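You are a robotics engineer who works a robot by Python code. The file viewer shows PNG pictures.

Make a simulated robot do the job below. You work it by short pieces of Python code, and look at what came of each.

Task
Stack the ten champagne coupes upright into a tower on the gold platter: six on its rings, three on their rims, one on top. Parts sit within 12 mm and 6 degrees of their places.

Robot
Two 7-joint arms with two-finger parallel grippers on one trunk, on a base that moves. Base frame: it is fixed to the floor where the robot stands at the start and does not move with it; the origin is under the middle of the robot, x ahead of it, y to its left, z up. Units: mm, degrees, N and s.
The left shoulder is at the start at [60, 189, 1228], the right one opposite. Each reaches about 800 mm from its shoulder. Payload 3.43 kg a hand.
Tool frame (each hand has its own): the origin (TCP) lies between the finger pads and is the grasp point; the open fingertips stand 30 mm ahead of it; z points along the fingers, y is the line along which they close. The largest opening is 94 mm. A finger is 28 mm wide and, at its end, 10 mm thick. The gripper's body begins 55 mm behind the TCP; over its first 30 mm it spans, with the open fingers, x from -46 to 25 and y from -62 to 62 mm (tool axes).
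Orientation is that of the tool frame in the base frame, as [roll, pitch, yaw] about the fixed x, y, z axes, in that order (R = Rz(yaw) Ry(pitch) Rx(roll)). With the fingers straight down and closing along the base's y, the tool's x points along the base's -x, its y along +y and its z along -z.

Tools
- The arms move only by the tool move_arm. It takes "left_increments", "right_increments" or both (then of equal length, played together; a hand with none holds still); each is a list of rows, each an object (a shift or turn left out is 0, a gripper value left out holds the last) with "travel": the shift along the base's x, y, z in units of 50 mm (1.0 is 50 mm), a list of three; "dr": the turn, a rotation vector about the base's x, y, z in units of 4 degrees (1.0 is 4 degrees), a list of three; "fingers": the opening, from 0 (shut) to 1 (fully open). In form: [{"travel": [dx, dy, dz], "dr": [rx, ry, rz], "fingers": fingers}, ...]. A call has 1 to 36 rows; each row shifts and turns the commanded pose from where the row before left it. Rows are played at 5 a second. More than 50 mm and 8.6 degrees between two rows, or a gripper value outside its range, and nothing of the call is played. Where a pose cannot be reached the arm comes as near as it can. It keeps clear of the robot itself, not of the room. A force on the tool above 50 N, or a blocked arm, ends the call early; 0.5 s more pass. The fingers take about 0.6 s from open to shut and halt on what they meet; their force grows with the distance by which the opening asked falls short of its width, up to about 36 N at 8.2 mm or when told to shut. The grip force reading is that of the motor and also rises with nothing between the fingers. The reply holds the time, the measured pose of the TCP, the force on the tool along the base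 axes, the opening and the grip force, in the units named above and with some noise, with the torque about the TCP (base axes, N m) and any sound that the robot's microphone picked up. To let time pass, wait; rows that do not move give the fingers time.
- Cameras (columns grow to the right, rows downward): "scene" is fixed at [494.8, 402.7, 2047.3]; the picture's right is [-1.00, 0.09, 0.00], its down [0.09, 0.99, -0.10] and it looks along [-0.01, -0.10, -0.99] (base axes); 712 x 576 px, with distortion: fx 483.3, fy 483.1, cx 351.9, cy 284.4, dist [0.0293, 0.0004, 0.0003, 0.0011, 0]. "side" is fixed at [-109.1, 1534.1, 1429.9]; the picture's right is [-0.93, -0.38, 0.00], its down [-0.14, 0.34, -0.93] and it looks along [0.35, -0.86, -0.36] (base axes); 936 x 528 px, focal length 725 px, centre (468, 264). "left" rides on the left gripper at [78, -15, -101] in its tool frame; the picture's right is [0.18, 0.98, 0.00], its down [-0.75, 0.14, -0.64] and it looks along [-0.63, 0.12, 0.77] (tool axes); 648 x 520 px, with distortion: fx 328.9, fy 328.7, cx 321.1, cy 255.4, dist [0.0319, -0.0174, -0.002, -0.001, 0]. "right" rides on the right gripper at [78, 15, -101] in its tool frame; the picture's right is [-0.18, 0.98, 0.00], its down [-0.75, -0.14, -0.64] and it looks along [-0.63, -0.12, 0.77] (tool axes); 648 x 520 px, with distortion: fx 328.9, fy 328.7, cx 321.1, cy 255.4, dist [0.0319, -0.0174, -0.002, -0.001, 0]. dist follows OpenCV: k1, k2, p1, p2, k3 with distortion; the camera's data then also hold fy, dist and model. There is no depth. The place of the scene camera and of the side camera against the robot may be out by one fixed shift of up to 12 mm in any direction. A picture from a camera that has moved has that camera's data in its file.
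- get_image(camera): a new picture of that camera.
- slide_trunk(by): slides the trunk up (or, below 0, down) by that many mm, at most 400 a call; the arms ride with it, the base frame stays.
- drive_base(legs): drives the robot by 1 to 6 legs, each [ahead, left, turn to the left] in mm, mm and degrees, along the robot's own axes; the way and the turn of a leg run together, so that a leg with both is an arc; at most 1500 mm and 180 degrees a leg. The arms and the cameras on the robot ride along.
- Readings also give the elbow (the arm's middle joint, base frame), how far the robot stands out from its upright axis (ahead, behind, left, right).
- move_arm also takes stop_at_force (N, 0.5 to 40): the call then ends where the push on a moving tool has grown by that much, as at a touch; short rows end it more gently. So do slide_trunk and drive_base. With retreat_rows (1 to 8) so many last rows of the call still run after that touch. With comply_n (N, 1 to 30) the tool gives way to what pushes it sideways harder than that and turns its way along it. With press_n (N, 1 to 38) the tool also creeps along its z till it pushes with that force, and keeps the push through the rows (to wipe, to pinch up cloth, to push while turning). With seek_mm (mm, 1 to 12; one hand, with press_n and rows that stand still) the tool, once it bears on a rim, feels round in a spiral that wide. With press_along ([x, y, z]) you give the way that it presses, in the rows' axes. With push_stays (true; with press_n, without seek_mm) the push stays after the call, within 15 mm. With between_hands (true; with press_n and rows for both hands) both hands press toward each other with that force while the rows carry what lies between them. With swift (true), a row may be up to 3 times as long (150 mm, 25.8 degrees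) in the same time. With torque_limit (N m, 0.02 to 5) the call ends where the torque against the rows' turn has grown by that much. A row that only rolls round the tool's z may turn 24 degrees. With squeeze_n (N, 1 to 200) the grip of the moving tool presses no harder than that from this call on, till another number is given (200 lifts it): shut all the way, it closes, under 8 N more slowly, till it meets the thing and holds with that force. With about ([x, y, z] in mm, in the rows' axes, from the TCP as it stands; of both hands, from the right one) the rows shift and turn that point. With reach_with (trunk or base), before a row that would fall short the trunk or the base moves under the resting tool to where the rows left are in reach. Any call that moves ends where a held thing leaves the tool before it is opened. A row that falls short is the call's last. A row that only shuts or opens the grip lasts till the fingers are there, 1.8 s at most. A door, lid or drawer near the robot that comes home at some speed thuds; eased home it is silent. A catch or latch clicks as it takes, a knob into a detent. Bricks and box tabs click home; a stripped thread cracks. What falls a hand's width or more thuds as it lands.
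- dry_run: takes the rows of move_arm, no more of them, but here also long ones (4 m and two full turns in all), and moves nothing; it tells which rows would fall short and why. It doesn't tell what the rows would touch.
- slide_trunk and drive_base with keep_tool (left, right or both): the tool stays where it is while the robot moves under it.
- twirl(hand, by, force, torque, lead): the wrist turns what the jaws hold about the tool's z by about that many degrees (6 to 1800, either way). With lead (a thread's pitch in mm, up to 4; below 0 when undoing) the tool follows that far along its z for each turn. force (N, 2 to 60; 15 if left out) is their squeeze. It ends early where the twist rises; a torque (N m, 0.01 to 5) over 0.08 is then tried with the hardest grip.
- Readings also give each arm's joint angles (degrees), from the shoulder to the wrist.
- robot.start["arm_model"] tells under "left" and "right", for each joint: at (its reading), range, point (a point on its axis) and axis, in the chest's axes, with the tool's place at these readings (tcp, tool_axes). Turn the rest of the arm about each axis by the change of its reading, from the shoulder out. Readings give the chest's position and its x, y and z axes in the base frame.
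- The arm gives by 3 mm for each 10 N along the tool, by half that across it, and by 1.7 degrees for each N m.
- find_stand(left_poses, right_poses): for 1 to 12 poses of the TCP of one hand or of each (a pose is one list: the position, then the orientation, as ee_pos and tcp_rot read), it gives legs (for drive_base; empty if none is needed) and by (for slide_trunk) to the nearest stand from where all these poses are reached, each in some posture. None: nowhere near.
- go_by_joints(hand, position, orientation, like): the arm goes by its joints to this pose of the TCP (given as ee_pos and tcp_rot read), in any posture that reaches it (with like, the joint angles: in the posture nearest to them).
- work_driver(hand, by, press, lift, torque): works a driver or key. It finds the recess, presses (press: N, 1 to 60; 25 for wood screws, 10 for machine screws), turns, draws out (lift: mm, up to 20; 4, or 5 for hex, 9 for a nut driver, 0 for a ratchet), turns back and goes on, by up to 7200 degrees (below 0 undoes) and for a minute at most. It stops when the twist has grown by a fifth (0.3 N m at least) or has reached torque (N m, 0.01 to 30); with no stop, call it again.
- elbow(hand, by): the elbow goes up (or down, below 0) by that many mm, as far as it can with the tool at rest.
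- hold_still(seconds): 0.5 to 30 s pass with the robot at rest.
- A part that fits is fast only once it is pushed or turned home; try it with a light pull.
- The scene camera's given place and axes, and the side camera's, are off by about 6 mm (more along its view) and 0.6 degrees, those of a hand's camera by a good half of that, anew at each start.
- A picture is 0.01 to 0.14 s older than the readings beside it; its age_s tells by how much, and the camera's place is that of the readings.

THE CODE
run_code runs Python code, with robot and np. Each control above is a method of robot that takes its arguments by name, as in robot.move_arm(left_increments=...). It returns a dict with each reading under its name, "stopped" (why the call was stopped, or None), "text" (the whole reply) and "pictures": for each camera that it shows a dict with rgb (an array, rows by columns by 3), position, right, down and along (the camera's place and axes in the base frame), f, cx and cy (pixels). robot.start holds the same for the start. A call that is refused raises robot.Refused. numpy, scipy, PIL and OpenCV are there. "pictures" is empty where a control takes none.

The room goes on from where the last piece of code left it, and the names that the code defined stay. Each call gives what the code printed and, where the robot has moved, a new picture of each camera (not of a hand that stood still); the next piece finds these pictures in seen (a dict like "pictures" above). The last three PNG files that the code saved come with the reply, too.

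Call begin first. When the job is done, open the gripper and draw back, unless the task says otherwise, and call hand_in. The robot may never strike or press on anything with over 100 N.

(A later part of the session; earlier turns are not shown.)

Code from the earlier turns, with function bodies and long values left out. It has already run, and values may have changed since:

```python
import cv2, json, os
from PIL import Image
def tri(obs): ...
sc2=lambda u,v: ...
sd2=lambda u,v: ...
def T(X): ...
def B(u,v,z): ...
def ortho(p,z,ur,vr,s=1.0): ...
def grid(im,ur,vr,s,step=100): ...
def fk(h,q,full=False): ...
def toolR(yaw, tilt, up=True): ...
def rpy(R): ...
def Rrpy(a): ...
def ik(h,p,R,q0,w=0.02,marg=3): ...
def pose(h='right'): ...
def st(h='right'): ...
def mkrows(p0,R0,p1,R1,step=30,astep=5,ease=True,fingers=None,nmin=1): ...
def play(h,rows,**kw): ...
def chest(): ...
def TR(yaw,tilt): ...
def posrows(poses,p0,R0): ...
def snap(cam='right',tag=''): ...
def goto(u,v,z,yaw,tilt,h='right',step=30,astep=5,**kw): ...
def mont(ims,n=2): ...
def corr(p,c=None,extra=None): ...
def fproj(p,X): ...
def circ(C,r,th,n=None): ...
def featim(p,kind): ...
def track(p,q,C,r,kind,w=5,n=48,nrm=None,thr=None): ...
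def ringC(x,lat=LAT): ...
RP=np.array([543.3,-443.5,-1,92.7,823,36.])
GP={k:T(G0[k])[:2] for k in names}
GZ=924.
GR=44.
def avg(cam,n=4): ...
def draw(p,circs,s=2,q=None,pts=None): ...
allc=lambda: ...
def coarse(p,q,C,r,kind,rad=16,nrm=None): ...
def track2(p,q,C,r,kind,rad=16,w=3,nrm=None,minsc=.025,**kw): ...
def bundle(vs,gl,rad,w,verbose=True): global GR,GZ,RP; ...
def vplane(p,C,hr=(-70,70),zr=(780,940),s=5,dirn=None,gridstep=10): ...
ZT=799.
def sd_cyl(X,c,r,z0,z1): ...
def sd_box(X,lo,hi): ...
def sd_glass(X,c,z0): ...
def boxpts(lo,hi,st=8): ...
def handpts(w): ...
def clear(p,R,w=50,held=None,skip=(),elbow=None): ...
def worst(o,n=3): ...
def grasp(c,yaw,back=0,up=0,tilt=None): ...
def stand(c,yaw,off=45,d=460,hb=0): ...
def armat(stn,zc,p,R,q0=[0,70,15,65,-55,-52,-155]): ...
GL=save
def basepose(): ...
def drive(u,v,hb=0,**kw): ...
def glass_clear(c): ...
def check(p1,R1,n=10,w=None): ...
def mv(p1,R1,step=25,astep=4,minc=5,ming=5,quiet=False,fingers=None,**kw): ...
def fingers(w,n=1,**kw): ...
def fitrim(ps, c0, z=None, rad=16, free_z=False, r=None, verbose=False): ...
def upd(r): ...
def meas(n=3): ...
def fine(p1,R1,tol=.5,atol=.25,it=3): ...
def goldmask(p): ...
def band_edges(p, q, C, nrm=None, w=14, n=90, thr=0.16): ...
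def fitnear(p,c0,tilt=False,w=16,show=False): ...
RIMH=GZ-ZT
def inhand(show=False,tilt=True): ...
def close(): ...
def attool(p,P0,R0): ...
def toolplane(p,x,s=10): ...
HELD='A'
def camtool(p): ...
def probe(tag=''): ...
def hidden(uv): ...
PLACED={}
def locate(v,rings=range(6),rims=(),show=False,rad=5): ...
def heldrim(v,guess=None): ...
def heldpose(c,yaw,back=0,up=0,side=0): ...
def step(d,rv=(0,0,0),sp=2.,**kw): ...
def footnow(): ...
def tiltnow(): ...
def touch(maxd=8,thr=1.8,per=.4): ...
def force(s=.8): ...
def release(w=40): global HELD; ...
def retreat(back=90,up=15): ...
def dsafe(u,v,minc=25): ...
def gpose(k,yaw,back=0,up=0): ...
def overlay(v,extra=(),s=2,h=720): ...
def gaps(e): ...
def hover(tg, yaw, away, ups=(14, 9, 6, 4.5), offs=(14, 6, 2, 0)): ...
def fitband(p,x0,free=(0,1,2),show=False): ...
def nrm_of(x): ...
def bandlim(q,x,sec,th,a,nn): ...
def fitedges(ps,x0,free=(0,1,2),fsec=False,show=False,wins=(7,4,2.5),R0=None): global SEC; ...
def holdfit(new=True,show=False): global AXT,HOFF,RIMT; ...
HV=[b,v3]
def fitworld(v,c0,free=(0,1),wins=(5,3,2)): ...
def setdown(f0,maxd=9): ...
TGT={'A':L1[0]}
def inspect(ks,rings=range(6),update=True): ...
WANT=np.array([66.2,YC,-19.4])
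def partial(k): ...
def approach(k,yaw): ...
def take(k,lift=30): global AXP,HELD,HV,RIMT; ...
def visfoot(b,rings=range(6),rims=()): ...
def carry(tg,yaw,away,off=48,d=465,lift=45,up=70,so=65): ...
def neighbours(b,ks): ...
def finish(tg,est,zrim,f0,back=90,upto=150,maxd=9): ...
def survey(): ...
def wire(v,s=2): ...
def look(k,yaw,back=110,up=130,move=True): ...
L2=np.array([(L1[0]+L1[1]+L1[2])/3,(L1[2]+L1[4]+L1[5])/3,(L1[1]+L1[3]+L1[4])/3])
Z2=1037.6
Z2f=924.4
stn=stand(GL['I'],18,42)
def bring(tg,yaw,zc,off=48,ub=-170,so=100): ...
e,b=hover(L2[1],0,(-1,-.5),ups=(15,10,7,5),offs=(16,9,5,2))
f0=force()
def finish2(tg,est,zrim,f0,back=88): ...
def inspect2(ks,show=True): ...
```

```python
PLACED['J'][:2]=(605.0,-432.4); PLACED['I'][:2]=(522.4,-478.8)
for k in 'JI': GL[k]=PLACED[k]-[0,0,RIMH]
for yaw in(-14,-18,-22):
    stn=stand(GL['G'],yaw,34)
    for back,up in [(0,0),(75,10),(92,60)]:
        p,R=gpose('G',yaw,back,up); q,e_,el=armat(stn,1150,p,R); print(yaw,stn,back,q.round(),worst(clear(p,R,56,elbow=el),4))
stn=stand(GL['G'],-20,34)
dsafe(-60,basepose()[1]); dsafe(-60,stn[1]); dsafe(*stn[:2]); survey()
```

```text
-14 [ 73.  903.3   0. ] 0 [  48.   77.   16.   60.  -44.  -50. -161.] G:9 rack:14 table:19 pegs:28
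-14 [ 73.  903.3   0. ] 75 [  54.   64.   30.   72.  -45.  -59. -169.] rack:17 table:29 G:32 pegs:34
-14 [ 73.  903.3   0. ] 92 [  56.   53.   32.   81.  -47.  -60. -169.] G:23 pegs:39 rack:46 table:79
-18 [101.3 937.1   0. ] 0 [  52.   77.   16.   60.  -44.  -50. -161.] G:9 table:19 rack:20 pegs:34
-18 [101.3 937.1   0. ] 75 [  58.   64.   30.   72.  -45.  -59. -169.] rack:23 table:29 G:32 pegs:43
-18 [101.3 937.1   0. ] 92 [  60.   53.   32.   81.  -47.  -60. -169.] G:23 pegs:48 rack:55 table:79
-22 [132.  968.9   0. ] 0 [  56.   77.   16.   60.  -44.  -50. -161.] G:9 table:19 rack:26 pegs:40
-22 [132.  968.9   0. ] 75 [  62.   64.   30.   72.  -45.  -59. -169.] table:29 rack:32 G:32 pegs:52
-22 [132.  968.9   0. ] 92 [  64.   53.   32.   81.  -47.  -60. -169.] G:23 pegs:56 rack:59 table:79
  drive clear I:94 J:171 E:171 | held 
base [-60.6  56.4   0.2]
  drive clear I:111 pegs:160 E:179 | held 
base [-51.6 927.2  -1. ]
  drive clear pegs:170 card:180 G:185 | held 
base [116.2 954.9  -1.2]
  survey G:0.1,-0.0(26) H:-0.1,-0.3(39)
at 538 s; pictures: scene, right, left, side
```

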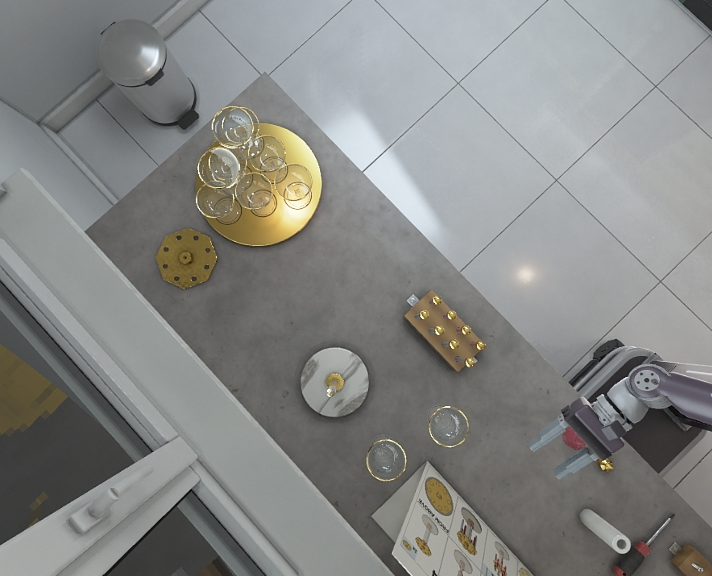

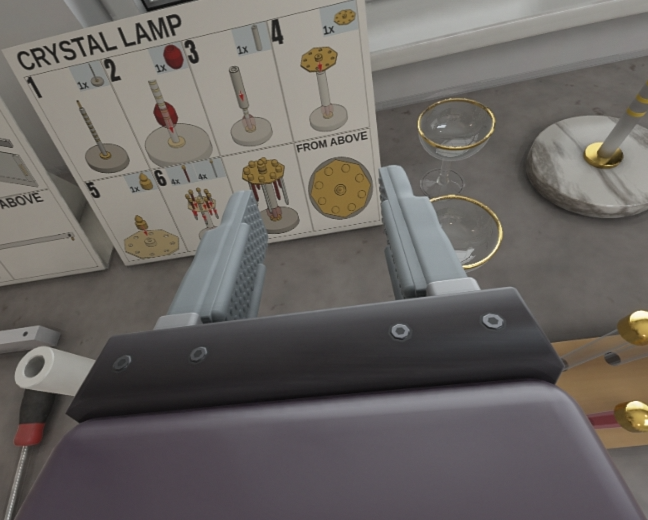

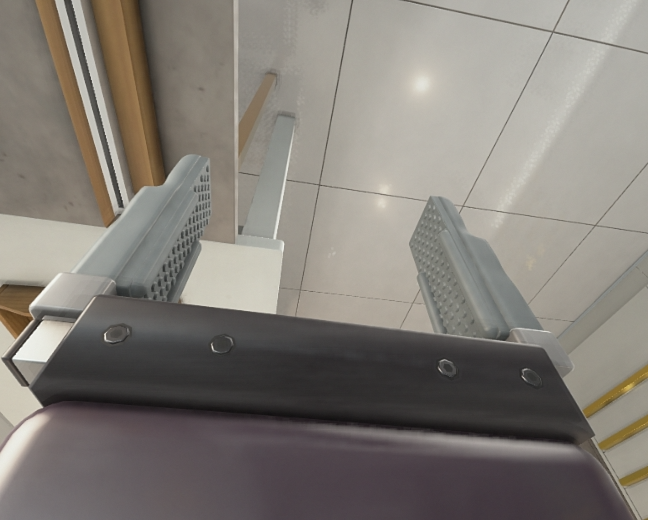

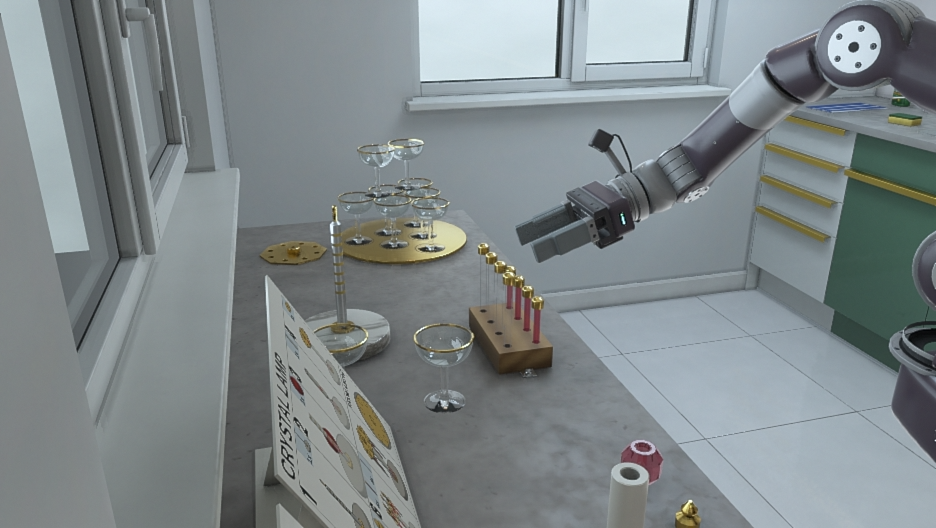

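```python
look('G',-20); approach('G',-20); take('G')
```

```text
clear pegs:59 G:60 rack:114 | held  | ik 0.0
  look G [631.7 325.2 911.8] 0.2 47 shift [ 1.4  1.3 -0. ]
  clear G:23 pegs:52 rack:58 | held  | ik 0.0
  clear G:20 rack:28 table:29 | held  | ik 0.0
  standoff (array([ 0.4, -0.6]), 0.59, 52)
  clear G:17 rack:20 table:21 | held  | ik 0.0
  centre [25.0, -8.32, -1.0] 0.39 55
  centre [0.57, -1.19, -0.71] 0.49 80
  centre [0.05, -0.8, 0.76] 0.33 81
t=552.9 stop=None T=[627.6 323.3 843.1] yaw=-20.0 tilt=20.0 roll=-0.07 q=[52.5, 68.5, 47.5, 27.1, -51.1, -42.0, -150.1] w=15.4 gf=13.8 F=[-0.4, 0.3, 0.3] M=[-0.02, -0.03, -0.03] base=[-502.4, 822.9, 37.2] chest=[-500.9, 819.6, 1150.8]
  load [ 0.6  0.4 -1.4]
  in hand [ 3.89  1.67 69.19  0.    0.07] 0.31 75 | [ 3.95  1.66 69.14 -0.03 -0.01] 0.31 w 15.4
at 555 s; pictures: scene, right, side
```

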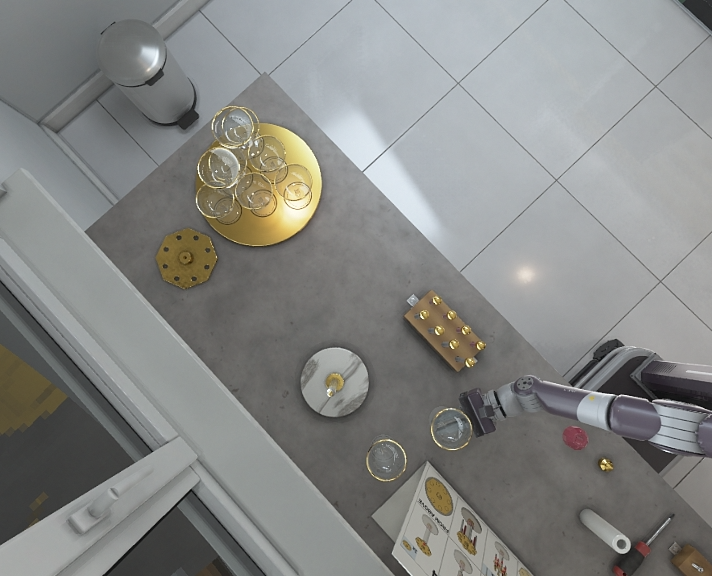

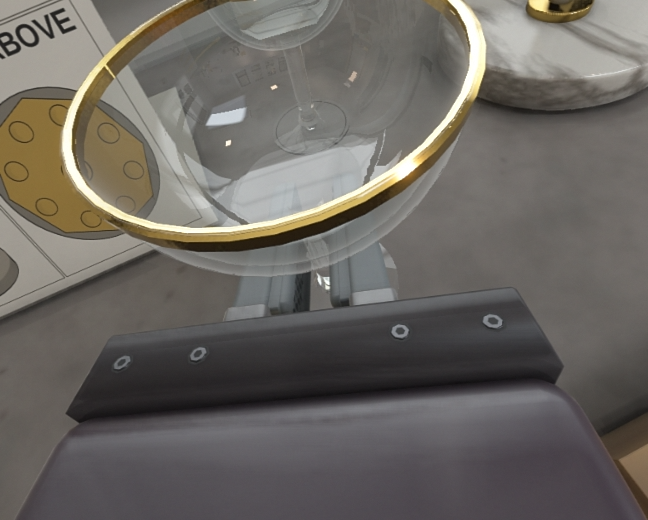

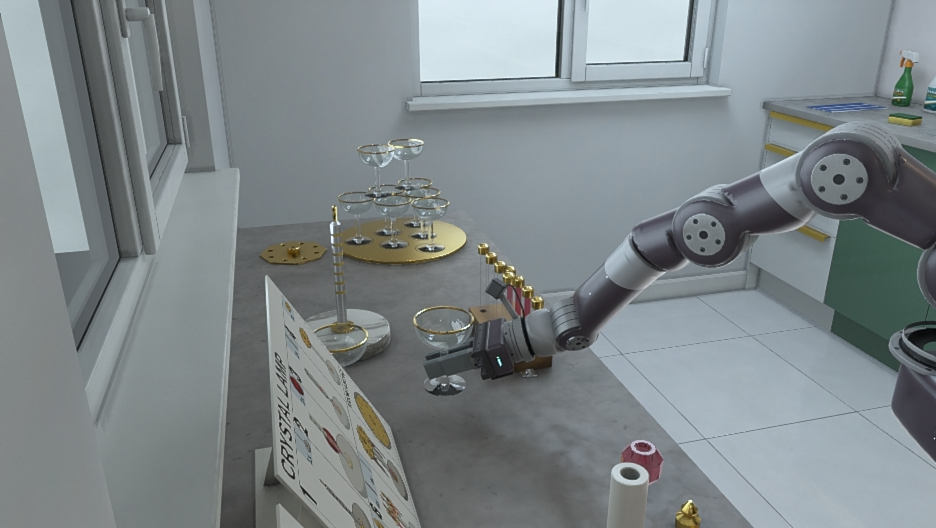

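```python
mv(*heldpose([620,360,930],-18),step=15); HV.append(snap())
mv(*heldpose([600,420,1025],-12),step=20); HV.append(snap())
bring(L2[2],-8,1000,off=46,ub=-160,so=110)
mv(*heldpose(L2[2]+[-45,45,0],-8,0,45),step=15)
e,b=hover(L2[2],-8,(-1,1.4),ups=(15,10,7,5),offs=(18,10,6,3)); f0=force(); print(f0); neighbours(b,'JIC'); overlay(b)
```

```text
clear rack:24 pegs:37 table:49 | held table:30 card:60 H:72 | ik 0.0
  clear pegs:66 card:76 rack:117 | held card:64 H:108 pegs:113 | ik 0.0
[ -2.1 209.4   0. ]
  drive clear card:96 pegs:136 red:189 | held card:95 pegs:140 red:185
base [-161.3  955.    -1.1]
  clear pegs:203 red:224 table:229 | held pegs:188 red:203 table:206 | ik 0.0
  drive clear pegs:186 F:200 E:203 | held pegs:166 F:181 E:183
base [-162.1  217.8   -1.3]
  drive clear I:64 E:100 F:100 | held I:73 E:79 F:79
base [ -4.3 210.4  -1.2]
  in hand [ 3.87  1.71 69.14  0.    0.07] 0.29 83 | [ 3.83  1.71 69.17  0.06  0.07] 0.32 w 15.4
  clear I:61 F:67 E:71 | held F:47 E:49 C:57 | ik 0.0
  clear F:44 E:45 C:45 | held C:24 E:24 F:24 | ik 0.0
   [ 506.8 -360.5  944.9] [0.3 0.2]
   [ 513.5 -369.6  941.3] [ 513.9 -369.5  940.4] [0.3 0.2] J:19.7 I:18.6
   [ 518.9 -376.9  935.7] [ 518.9 -376.3  934.8] [-0.2 -0.2] J:11.8 I:11.6
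   [ 522.5 -378.4  931.4] [ 521.7 -379.   931.4] [-0.1 -0.3] J:8.0 I:8.9
   [ 523.  -381.8  930. ] [ 523.  -381.7  929.6] [-0.1 -0.2] J:5.4 I:6.1
[ 0.1 -0.1 -1.4]
   nb J None None 0
   nb I None None 0
   nb C None None 0
at 579 s; pictures: scene, right, left, side, m.png
```

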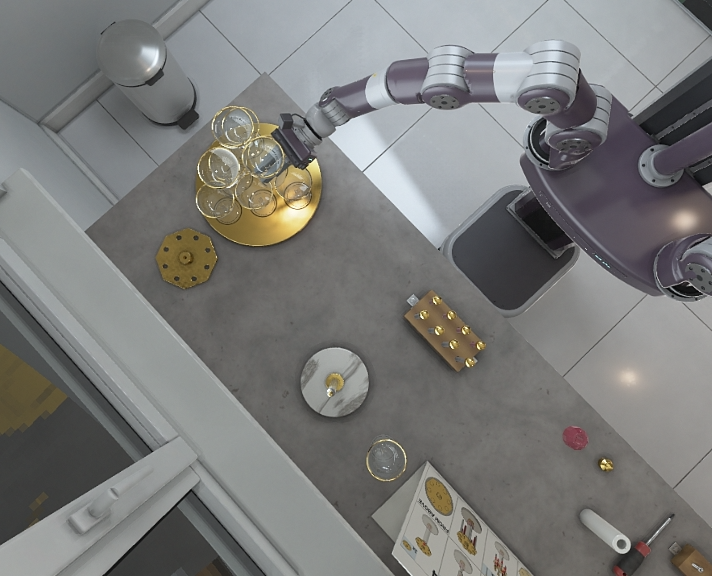

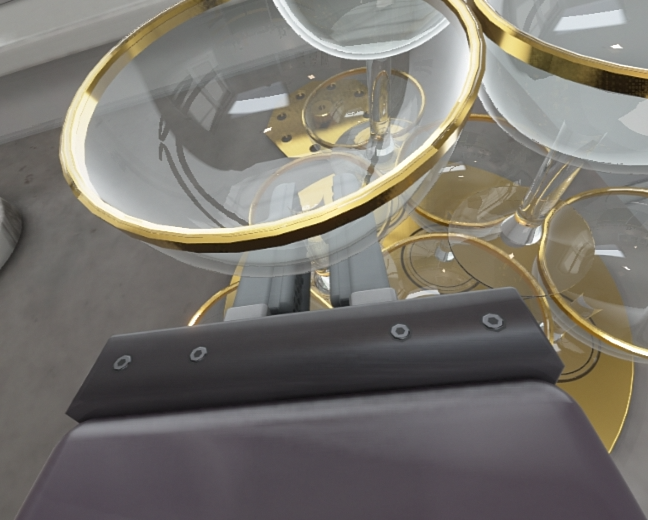

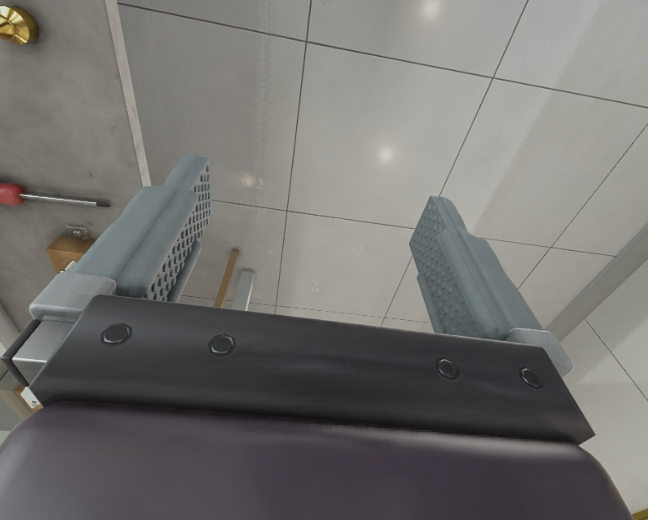

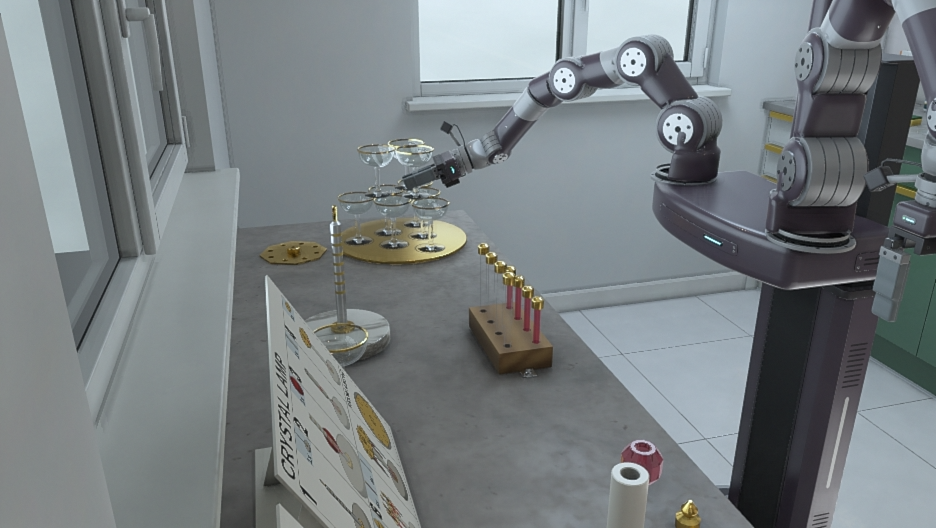

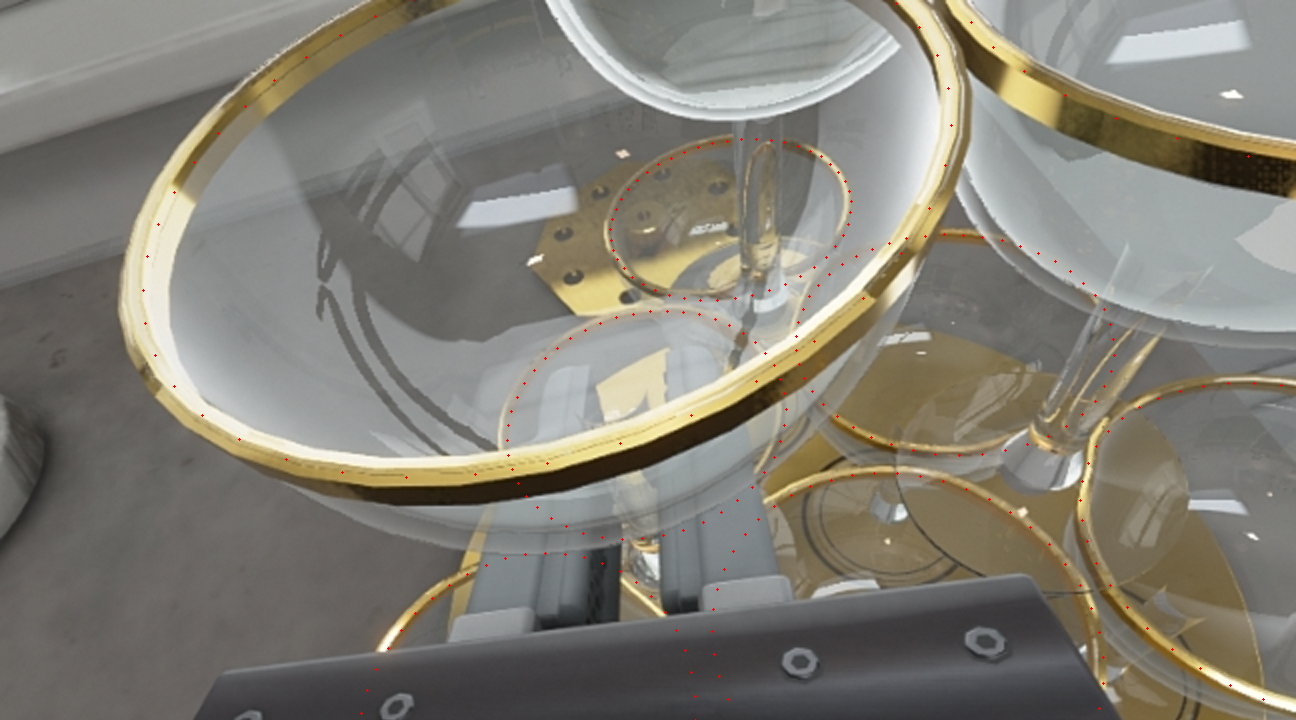

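```python
finish2(L2[2]+[-.3,.2,0],e,Z2,f0)
mv(*grasp([525,-410,Z2f],-4,130,160)); fingers(56); v=inspect2('GIJ')
```

```text
touch: stopped in row 25 (right hand): the force on the tool changed by as much as was asked; the commanded pose now lies on the row's line, as far along as the tool got dz -2.9 F [0.2, 0.9, 0.7]
  force [ 0.1 -0.1 -1.4] -> [ 0.4 -0.1  0.8] foot [ 523.6 -383.   925.3] [-0.1 -0.2]
t=588.2 stop=None T=[ 520.  -385.1  969.8] yaw=-8.3 tilt=19.8 roll=-0.03 q=[52.3, 43.0, 52.6, 42.5, -68.3, -46.1, -138.7] w=39.3 gf=0.1 F=[-0.3, 0.0, 0.0] M=[-0.04, -0.01, 0.01] base=[-138.4, 163.3, 37.3] chest=[-136.3, 161.6, 1150.1]
  clear G:8 F:23 E:23 | held  | ik 0.0
  clear G:26 F:38 E:38 | held  | ik 0.0
  locate [-0.24 -0.41 -0.2   0.05 -0.01  0.02] 0:0.16(36) 1:0.29(34) 2:0.06(16) 3:0.13(19) 4:0.19(17)
   G off target [-1.5  1.4] 0.59 138 | free z [-2.2  1.3  0.8] 0.58
   I off target [-0.2 -0.3] 0.6 149 | free z [-1.6  0.4  1.6] 0.56
   J off target [-0.2  1. ] 0.41 162 | free z [-1.7  1.   1. ] 0.41
at 595 s; pictures: scene, right, side, m.png
```

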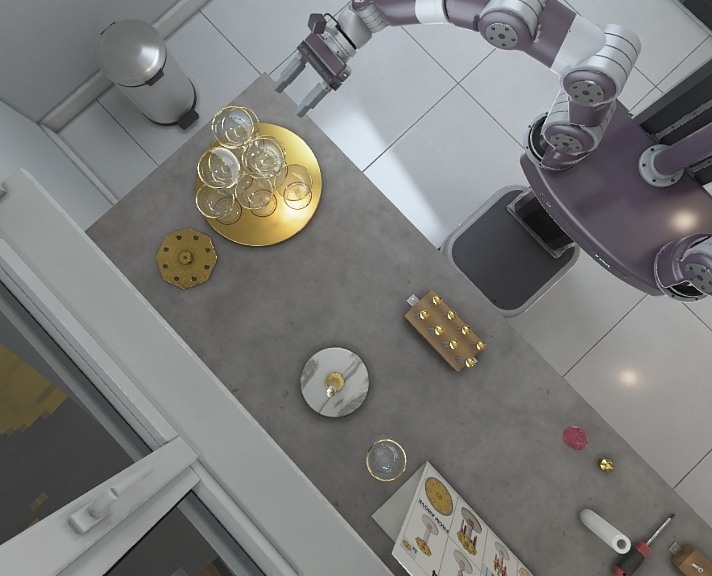

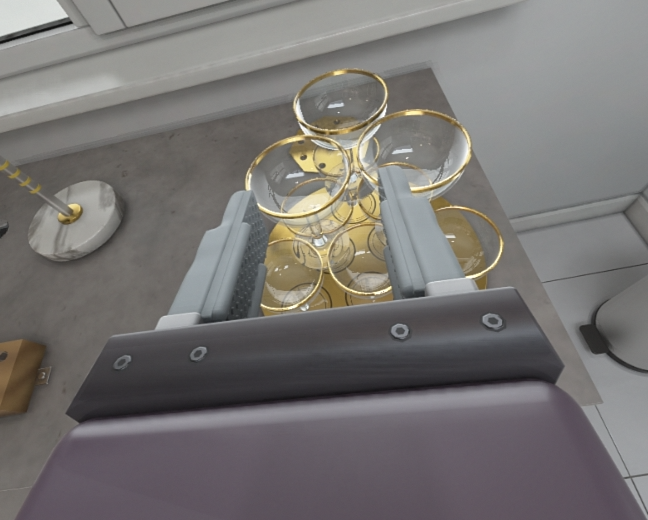

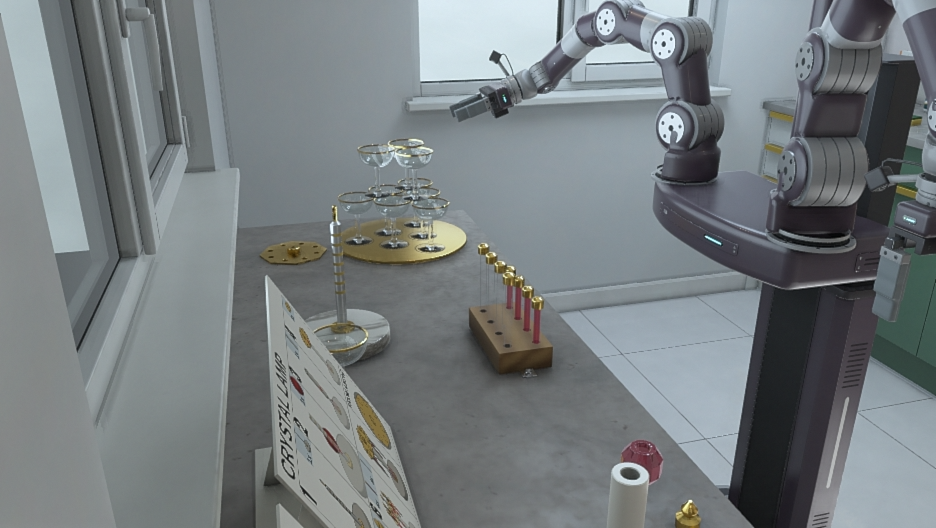

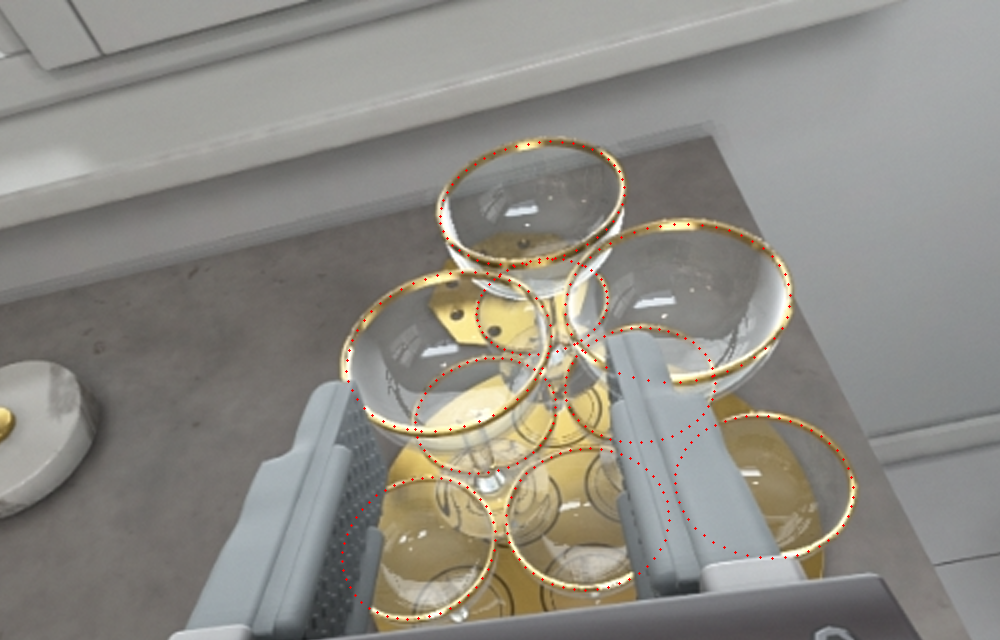

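```python
PLACED['G'][:2]=(523.2,-382.8); GL['G']=PLACED['G']-[0,0,RIMH]
for yaw in(-6,-9,-12,-15):
    stn=stand(GL['H'],yaw,33,480); stn[0]=min(stn[0],212)
    for back,up in [(0,0),(25,2),(75,10),(92,60),(110,130)]:
        p,R=gpose('H',yaw,back,up); q,e_,el=armat(stn,1150,p,R); print(yaw,stn,back,q.round(),round(e_,1),worst(clear(p,R,56,elbow=el),4))
```

```text
-6 [157.4 791.9   0. ] 0 [  39.   81.   13.   55.  -46.  -46. -157.] 0.1 H:9 table:19 card:24 pegs:31
-6 [157.4 791.9   0. ] 25 [  41.   77.   17.   61.  -45.  -50. -161.] 0.0 pegs:12 H:17 table:21 card:25
-6 [157.4 791.9   0. ] 75 [  45.   69.   23.   71.  -45.  -57. -167.] 0.1 pegs:-4 table:29 H:32 rack:33
-6 [157.4 791.9   0. ] 92 [  46.   58.   24.   81.  -46.  -58. -167.] 0.1 pegs:-2 H:23 card:46 rack:64
-6 [157.4 791.9   0. ] 110 [  48.   45.   24.   92.  -49.  -57. -165.] 0.1 pegs:25 card:48 H:60 rack:122
-9 [175.1 821.2   0. ] 0 [  42.   81.   13.   55.  -46.  -46. -157.] 0.1 H:9 table:19 card:20 pegs:37
-9 [175.1 821.2   0. ] 25 [  44.   77.   17.   61.  -45.  -50. -161.] 0.0 H:17 card:20 table:21 pegs:21
-9 [175.1 821.2   0. ] 75 [  48.   69.   23.   71.  -45.  -57. -167.] 0.1 pegs:10 table:29 H:32 card:35
-9 [175.1 821.2   0. ] 92 [  49.   58.   24.   81.  -46.  -58. -167.] 0.1 pegs:13 H:23 card:42 rack:63
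-9 [175.1 821.2   0. ] 110 [  51.   45.   24.   92.  -49.  -57. -165.] 0.1 pegs:23 card:44 H:60 rack:121
-12 [194.2 849.5   0. ] 0 [  45.   81.   13.   55.  -46.  -46. -157.] 0.1 H:9 card:17 table:19 pegs:45
-12 [194.2 849.5   0. ] 25 [  47.   77.   17.   61.  -45.  -50. -161.] 0.0 card:17 H:17 table:21 pegs:31
-12 [194.2 849.5   0. ] 75 [  51.   69.   23.   71.  -45.  -57. -167.] 0.1 pegs:24 table:29 card:30 H:32
-12 [194.2 849.5   0. ] 92 [  52.   58.   24.   81.  -46.  -58. -167.] 0.1 H:23 pegs:28 card:39 rack:62
-12 [194.2 849.5   0. ] 110 [  54.   45.   24.   92.  -49.  -57. -165.] 0.1 pegs:24 card:39 H:60 rack:121
-15 [212.  876.8   0. ] 0 [  48.   82.   12.   55.  -46.  -45. -157.] 0.1 H:9 card:13 table:19 pegs:53
-15 [212.  876.8   0. ] 25 [  50.   77.   16.   60.  -45.  -50. -161.] 0.0 card:13 H:17 table:21 pegs:42
-15 [212.  876.8   0. ] 75 [  53.   69.   22.   71.  -44.  -57. -167.] 0.1 card:25 table:29 H:32 pegs:38
-15 [212.  876.8   0. ] 92 [  55.   58.   24.   81.  -46.  -57. -167.] 0.1 H:23 card:33 pegs:42 rack:62
-15 [212.  876.8   0. ] 110 [  57.   45.   23.   92.  -49.  -56. -165.] 0.1 pegs:30 card:35 H:60 rack:120
at 595 s; pictures: none, as the robot has not moved
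```

```python
stn=stand(GL['H'],-12,33,480)
dsafe(-50,basepose()[1]); dsafe(-50,stn[1]); dsafe(*stn[:2]); survey()
look('H',-12,105,140)
vh=snap(); q=corr(vh); im=wire(vh)
for a,b_ in [((728,370,ZT),(925,370,ZT)),((728,370,ZT),(878,370,1065)),((728,370,ZT),(728,600,ZT))]:
    for c in (fproj(q,np.array([B(*p) for p in np.linspace(a,b_,40)]))+.5)*2-.5:
        if abs(c).max()<3000: cv2.circle(im,(int(c[0]),int(c[1])),2,(255,0,255),-1)
Image.fromarray(im[:700]).save('m.png')
```

```text
drive clear G:91 I:97 J:161 | held 
base [-48.6 211.4  -1.2]
  drive clear G:124 I:130 pegs:177 | held 
base [-46.6 846.4  -1.8]
  drive clear pegs:131 card:159 lamp:187 | held 
base [194.4 851.7  -1.8]
  survey H:0.0,-0.3(38)
  clear pegs:28 card:39 H:63 | held  | ik 0.0
  look H [786.  279.6 911.8] 0.27 44 shift [ 1.3  0.4 -0. ]
at 605 s; pictures: scene, right, left, side, m.png
```

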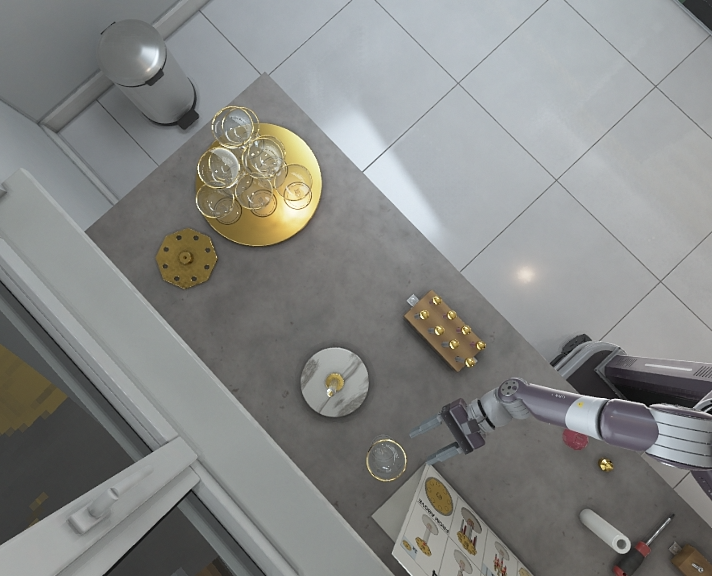

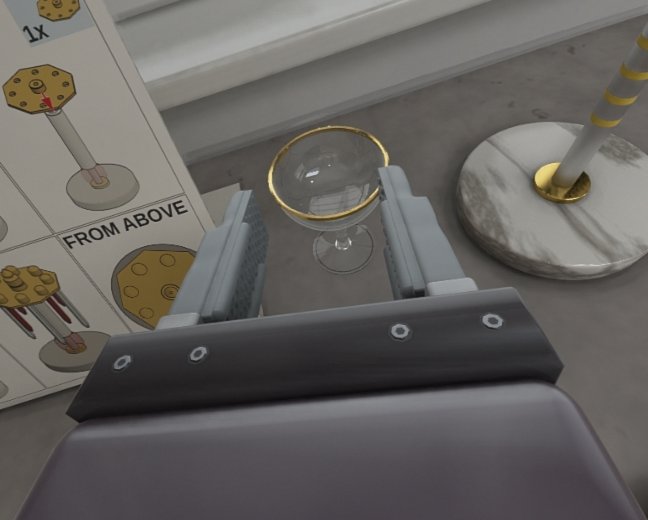

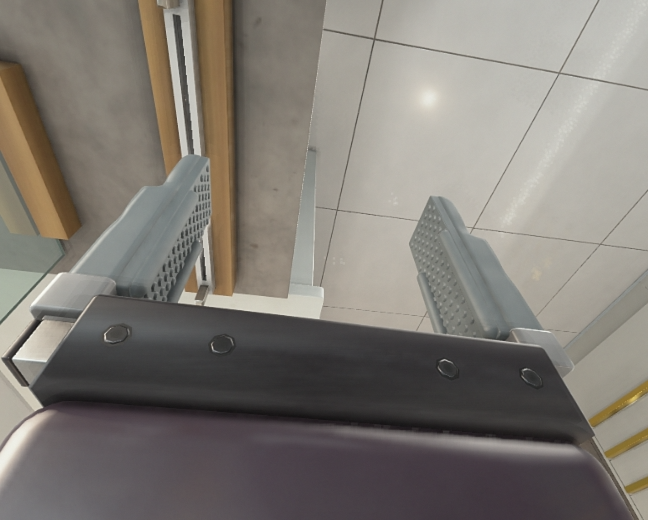

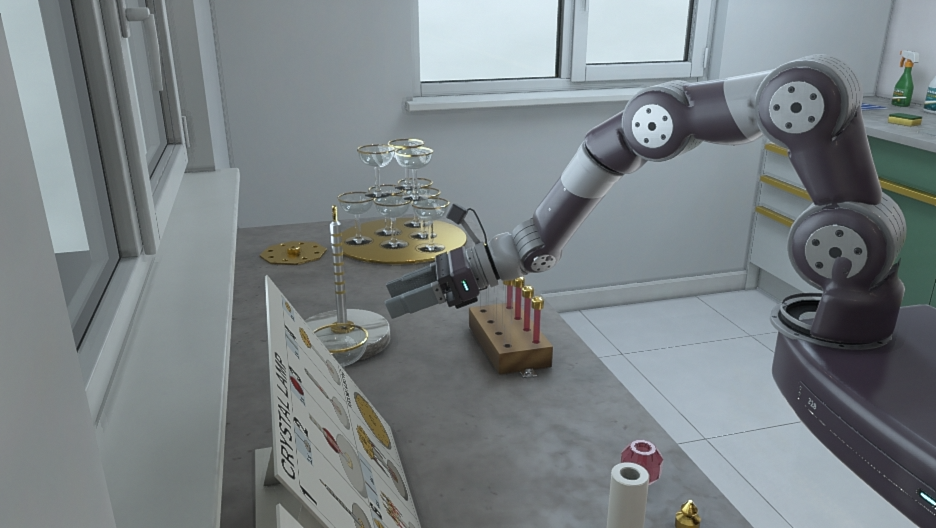

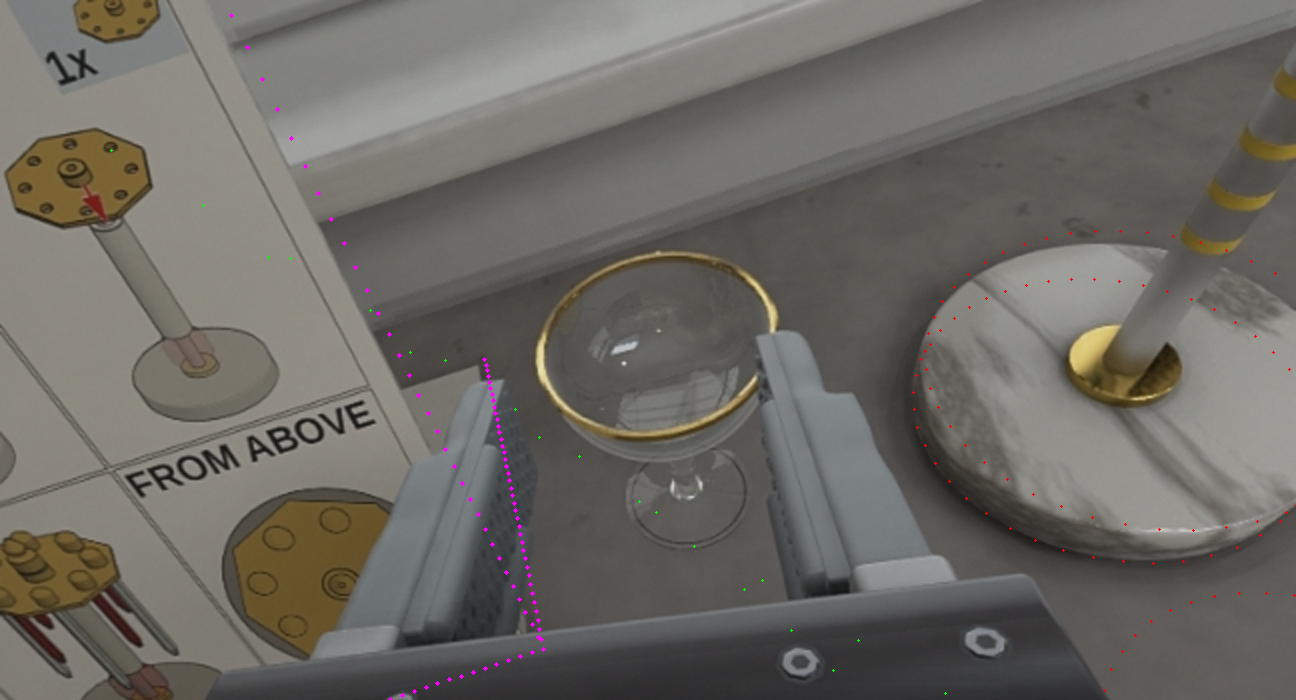

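```python
def approach2(k,yaw0,yaw):
    mv(*gpose(k,yaw0,105,120),step=12); mv(*gpose(k,yaw0,90,60),step=12,stop_at_force=4); mv(*gpose(k,yaw0,72,10),step=12,stop_at_force=4)
    o=partial(k); print('  standoff',o); assert o is not None and np.linalg.norm(o[0])<4 and o[1]<1
    mv(*gpose(k,yaw,25,2),step=8,astep=1,stop_at_force=4)
    for i in range(3):
        v=snap(); P0,R0=pose(); q=attool(v,P0,R0); x,e,n=fitworld(q,np.r_[GP[k],GZ],(0,1,2),wins=(14,7,4,2.5)); d=T(B(*x[:3])-P0-R0@WANT)
        print('  centre',d.round(2).tolist(),e,n); assert e<.9 and n>35 and np.linalg.norm(x[:3]-np.r_[GP[k],GZ])<5
        if i and np.abs(R0.T@B(*d))[1]<.4 and np.linalg.norm(d)<1.3: break
        if i==2: assert np.linalg.norm(d)<2; break
        assert np.linalg.norm(d)<30
        r=step(d,sp=5,stop_at_force=4); assert not r['stopped']
approach2('H',-15,-12); take('H')
```

```text
clear pegs:30 card:35 H:51 | held  | ik 0.0
  clear H:21 card:31 pegs:37 | held  | ik 0.0
  clear H:21 card:25 table:29 | held  | ik 0.0
  standoff (array([ 1.7, -0.9]), 0.54, 60)
  clear card:16 H:17 table:21 | held  | ik 0.0
  centre [25.79, -5.06, -1.15] 0.62 79
  centre [-1.15, -0.88, -0.29] 0.5 116
  centre [0.79, 0.51, -0.03] 0.33 113
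t=620.7 stop=None T=[780.7 277.5 842.9] yaw=-11.8 tilt=20.1 roll=-0.14 q=[43.1, 74.5, 40.0, 24.6, -54.1, -39.2, -145.5] w=16.4 gf=12.3 F=[0.2, 0.0, 1.3] M=[0.03, -0.03, -0.04] base=[-372.8, 789.2, 36.5] chest=[-374.7, 788.7, 1151.0]
  load [ 0.1 -0.3 -1.3]
  in hand [ 5.22  1.86 68.91 -0.1   0.14] 0.48 158 | [ 5.28  1.85 68.89 -0.23  0.12] 0.41 w 16.4
at 623 s; pictures: scene, right, side
```

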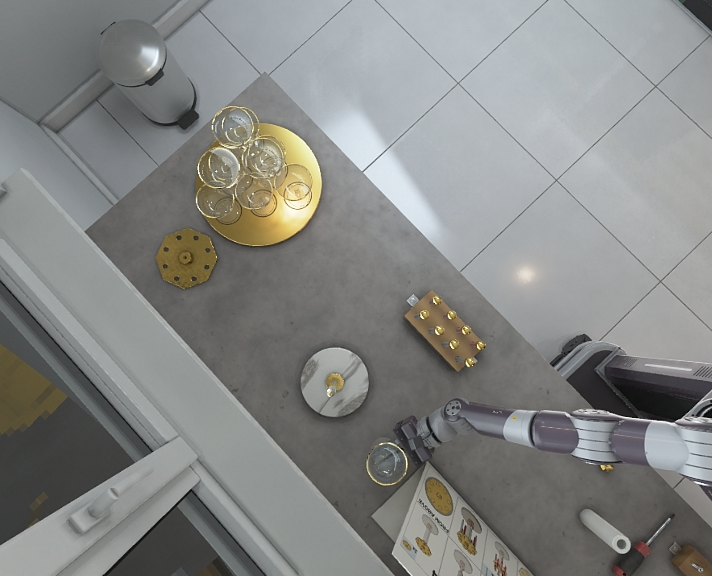

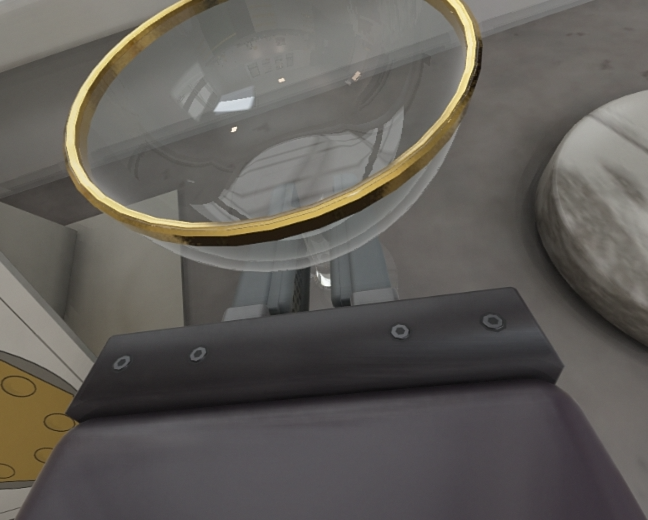

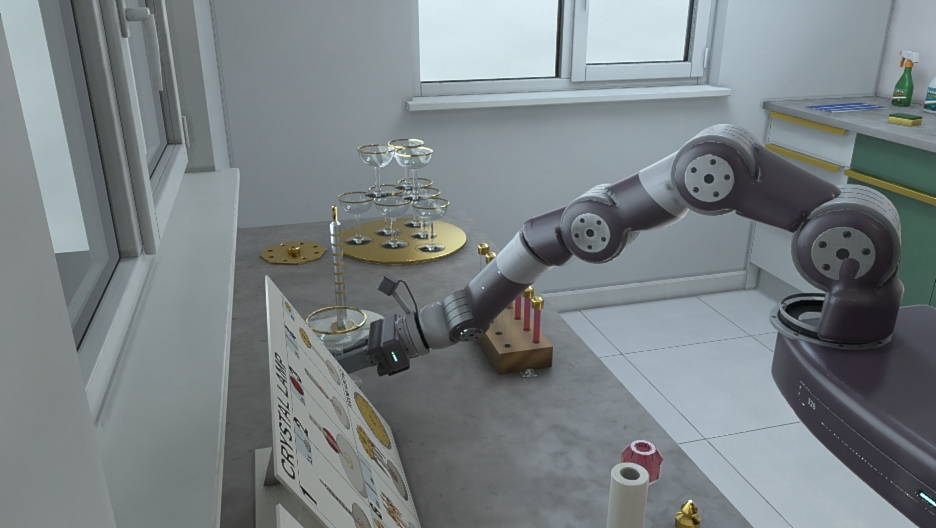

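```python
L3=np.r_[np.mean([PLACED[k][:2] for k in 'JIG'],0),1040.5]; L3[:2]=(L3[:2]+RP[:2])/2; print(L3)
mv(*heldpose([775,272,950],-12),step=12); HV.append(snap())
mv(*heldpose([690,295,1030],-10),step=15); HV.append(snap())
dsafe(60,basepose()[1])
upd(robot.slide_trunk(by=100)); st()
bring(L3,0,1115,off=48,ub=-150,so=110)
mv(*heldpose(L3,0,45,45),step=15)
e,b=hover(L3,0,(-1,0),ups=(15,10,7,5),offs=(14,6,2,0)); f0=force(); print(f0); neighbours(b,'JIG'); overlay(b)
```

```text
[ 550.6 -431.6 1040.5]
  clear card:17 pegs:41 table:49 | held table:30 card:46 lamp:88 | ik 0.0
  clear card:26 pegs:72 lamp:139 | held card:49 sill:126 lamp:139 | ik 0.0
  drive clear card:59 pegs:77 lamp:190 | held card:50 pegs:62 rack:185
base [ 58.1 851.3  -1.7]
t=631.7 stop=None T=[ 553.2  295.7 1173.1] yaw=-9.5 tilt=20.2 roll=-0.35 q=[51.4, 15.2, 58.1, 63.2, -68.3, -43.9, -136.7] w=16.4 gf=12.5 F=[0.4, 0.4, -0.9] M=[-0.03, 0.0, 0.02] base=[-479.9, 707.0, 36.7] chest=[-479.5, 704.8, 1250.9]
[-15.9 103.9   0. ]
  drive clear pegs:177 card:180 lamp:274 | held pegs:157 card:165 lamp:264
base [-145.9  850.2   -1.7]
  clear pegs:217 rack:307 table:336 | held pegs:192 rack:285 table:316 | ik 0.0
  drive clear G:178 I:179 pegs:231 | held G:155 I:159 pegs:206
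base [-145.9   87.2   -1.4]
  drive clear I:101 G:101 J:138 | held G:80 I:80 J:113
base [-13.  103.   -1.4]
  in hand [ 5.28  1.87 68.78 -0.1   0.14] 0.47 84 | [ 5.15  1.86 68.91  0.05  0.21] 0.4 w 16.4
  clear I:67 G:67 J:76 | held G:47 I:47 J:51 | ik 0.0
  clear I:44 G:44 J:49 | held G:24 I:24 J:25 | ik 0.0
   [ 520.5 -432.5 1062.9] [-0.3 -0.1]
   [ 536.8 -430.6 1055.3] [ 536.7 -431.1 1055.4] [-0.2 -0.1] 
   [ 545.7 -432.5 1049.8] [ 545.  -431.9 1050.3] [-0.2 -0.1] 
   [ 549.2 -431.9 1047.8] [ 548.8 -431.7 1047.6] [-0.3 -0.1] 
   [ 551.7 -431.1 1044.9] [ 551.  -431.5 1045.3] [-0.2 -0.1] 
[ 0.2  0.1 -0.9]
   nb J [2.5 1. ] 0.39 27
   nb I [1.6 1.2] 0.64 37
   nb G [ 1.2 -0.2] 0.71 28
at 650 s; pictures: scene, right, left, side, m.png
```

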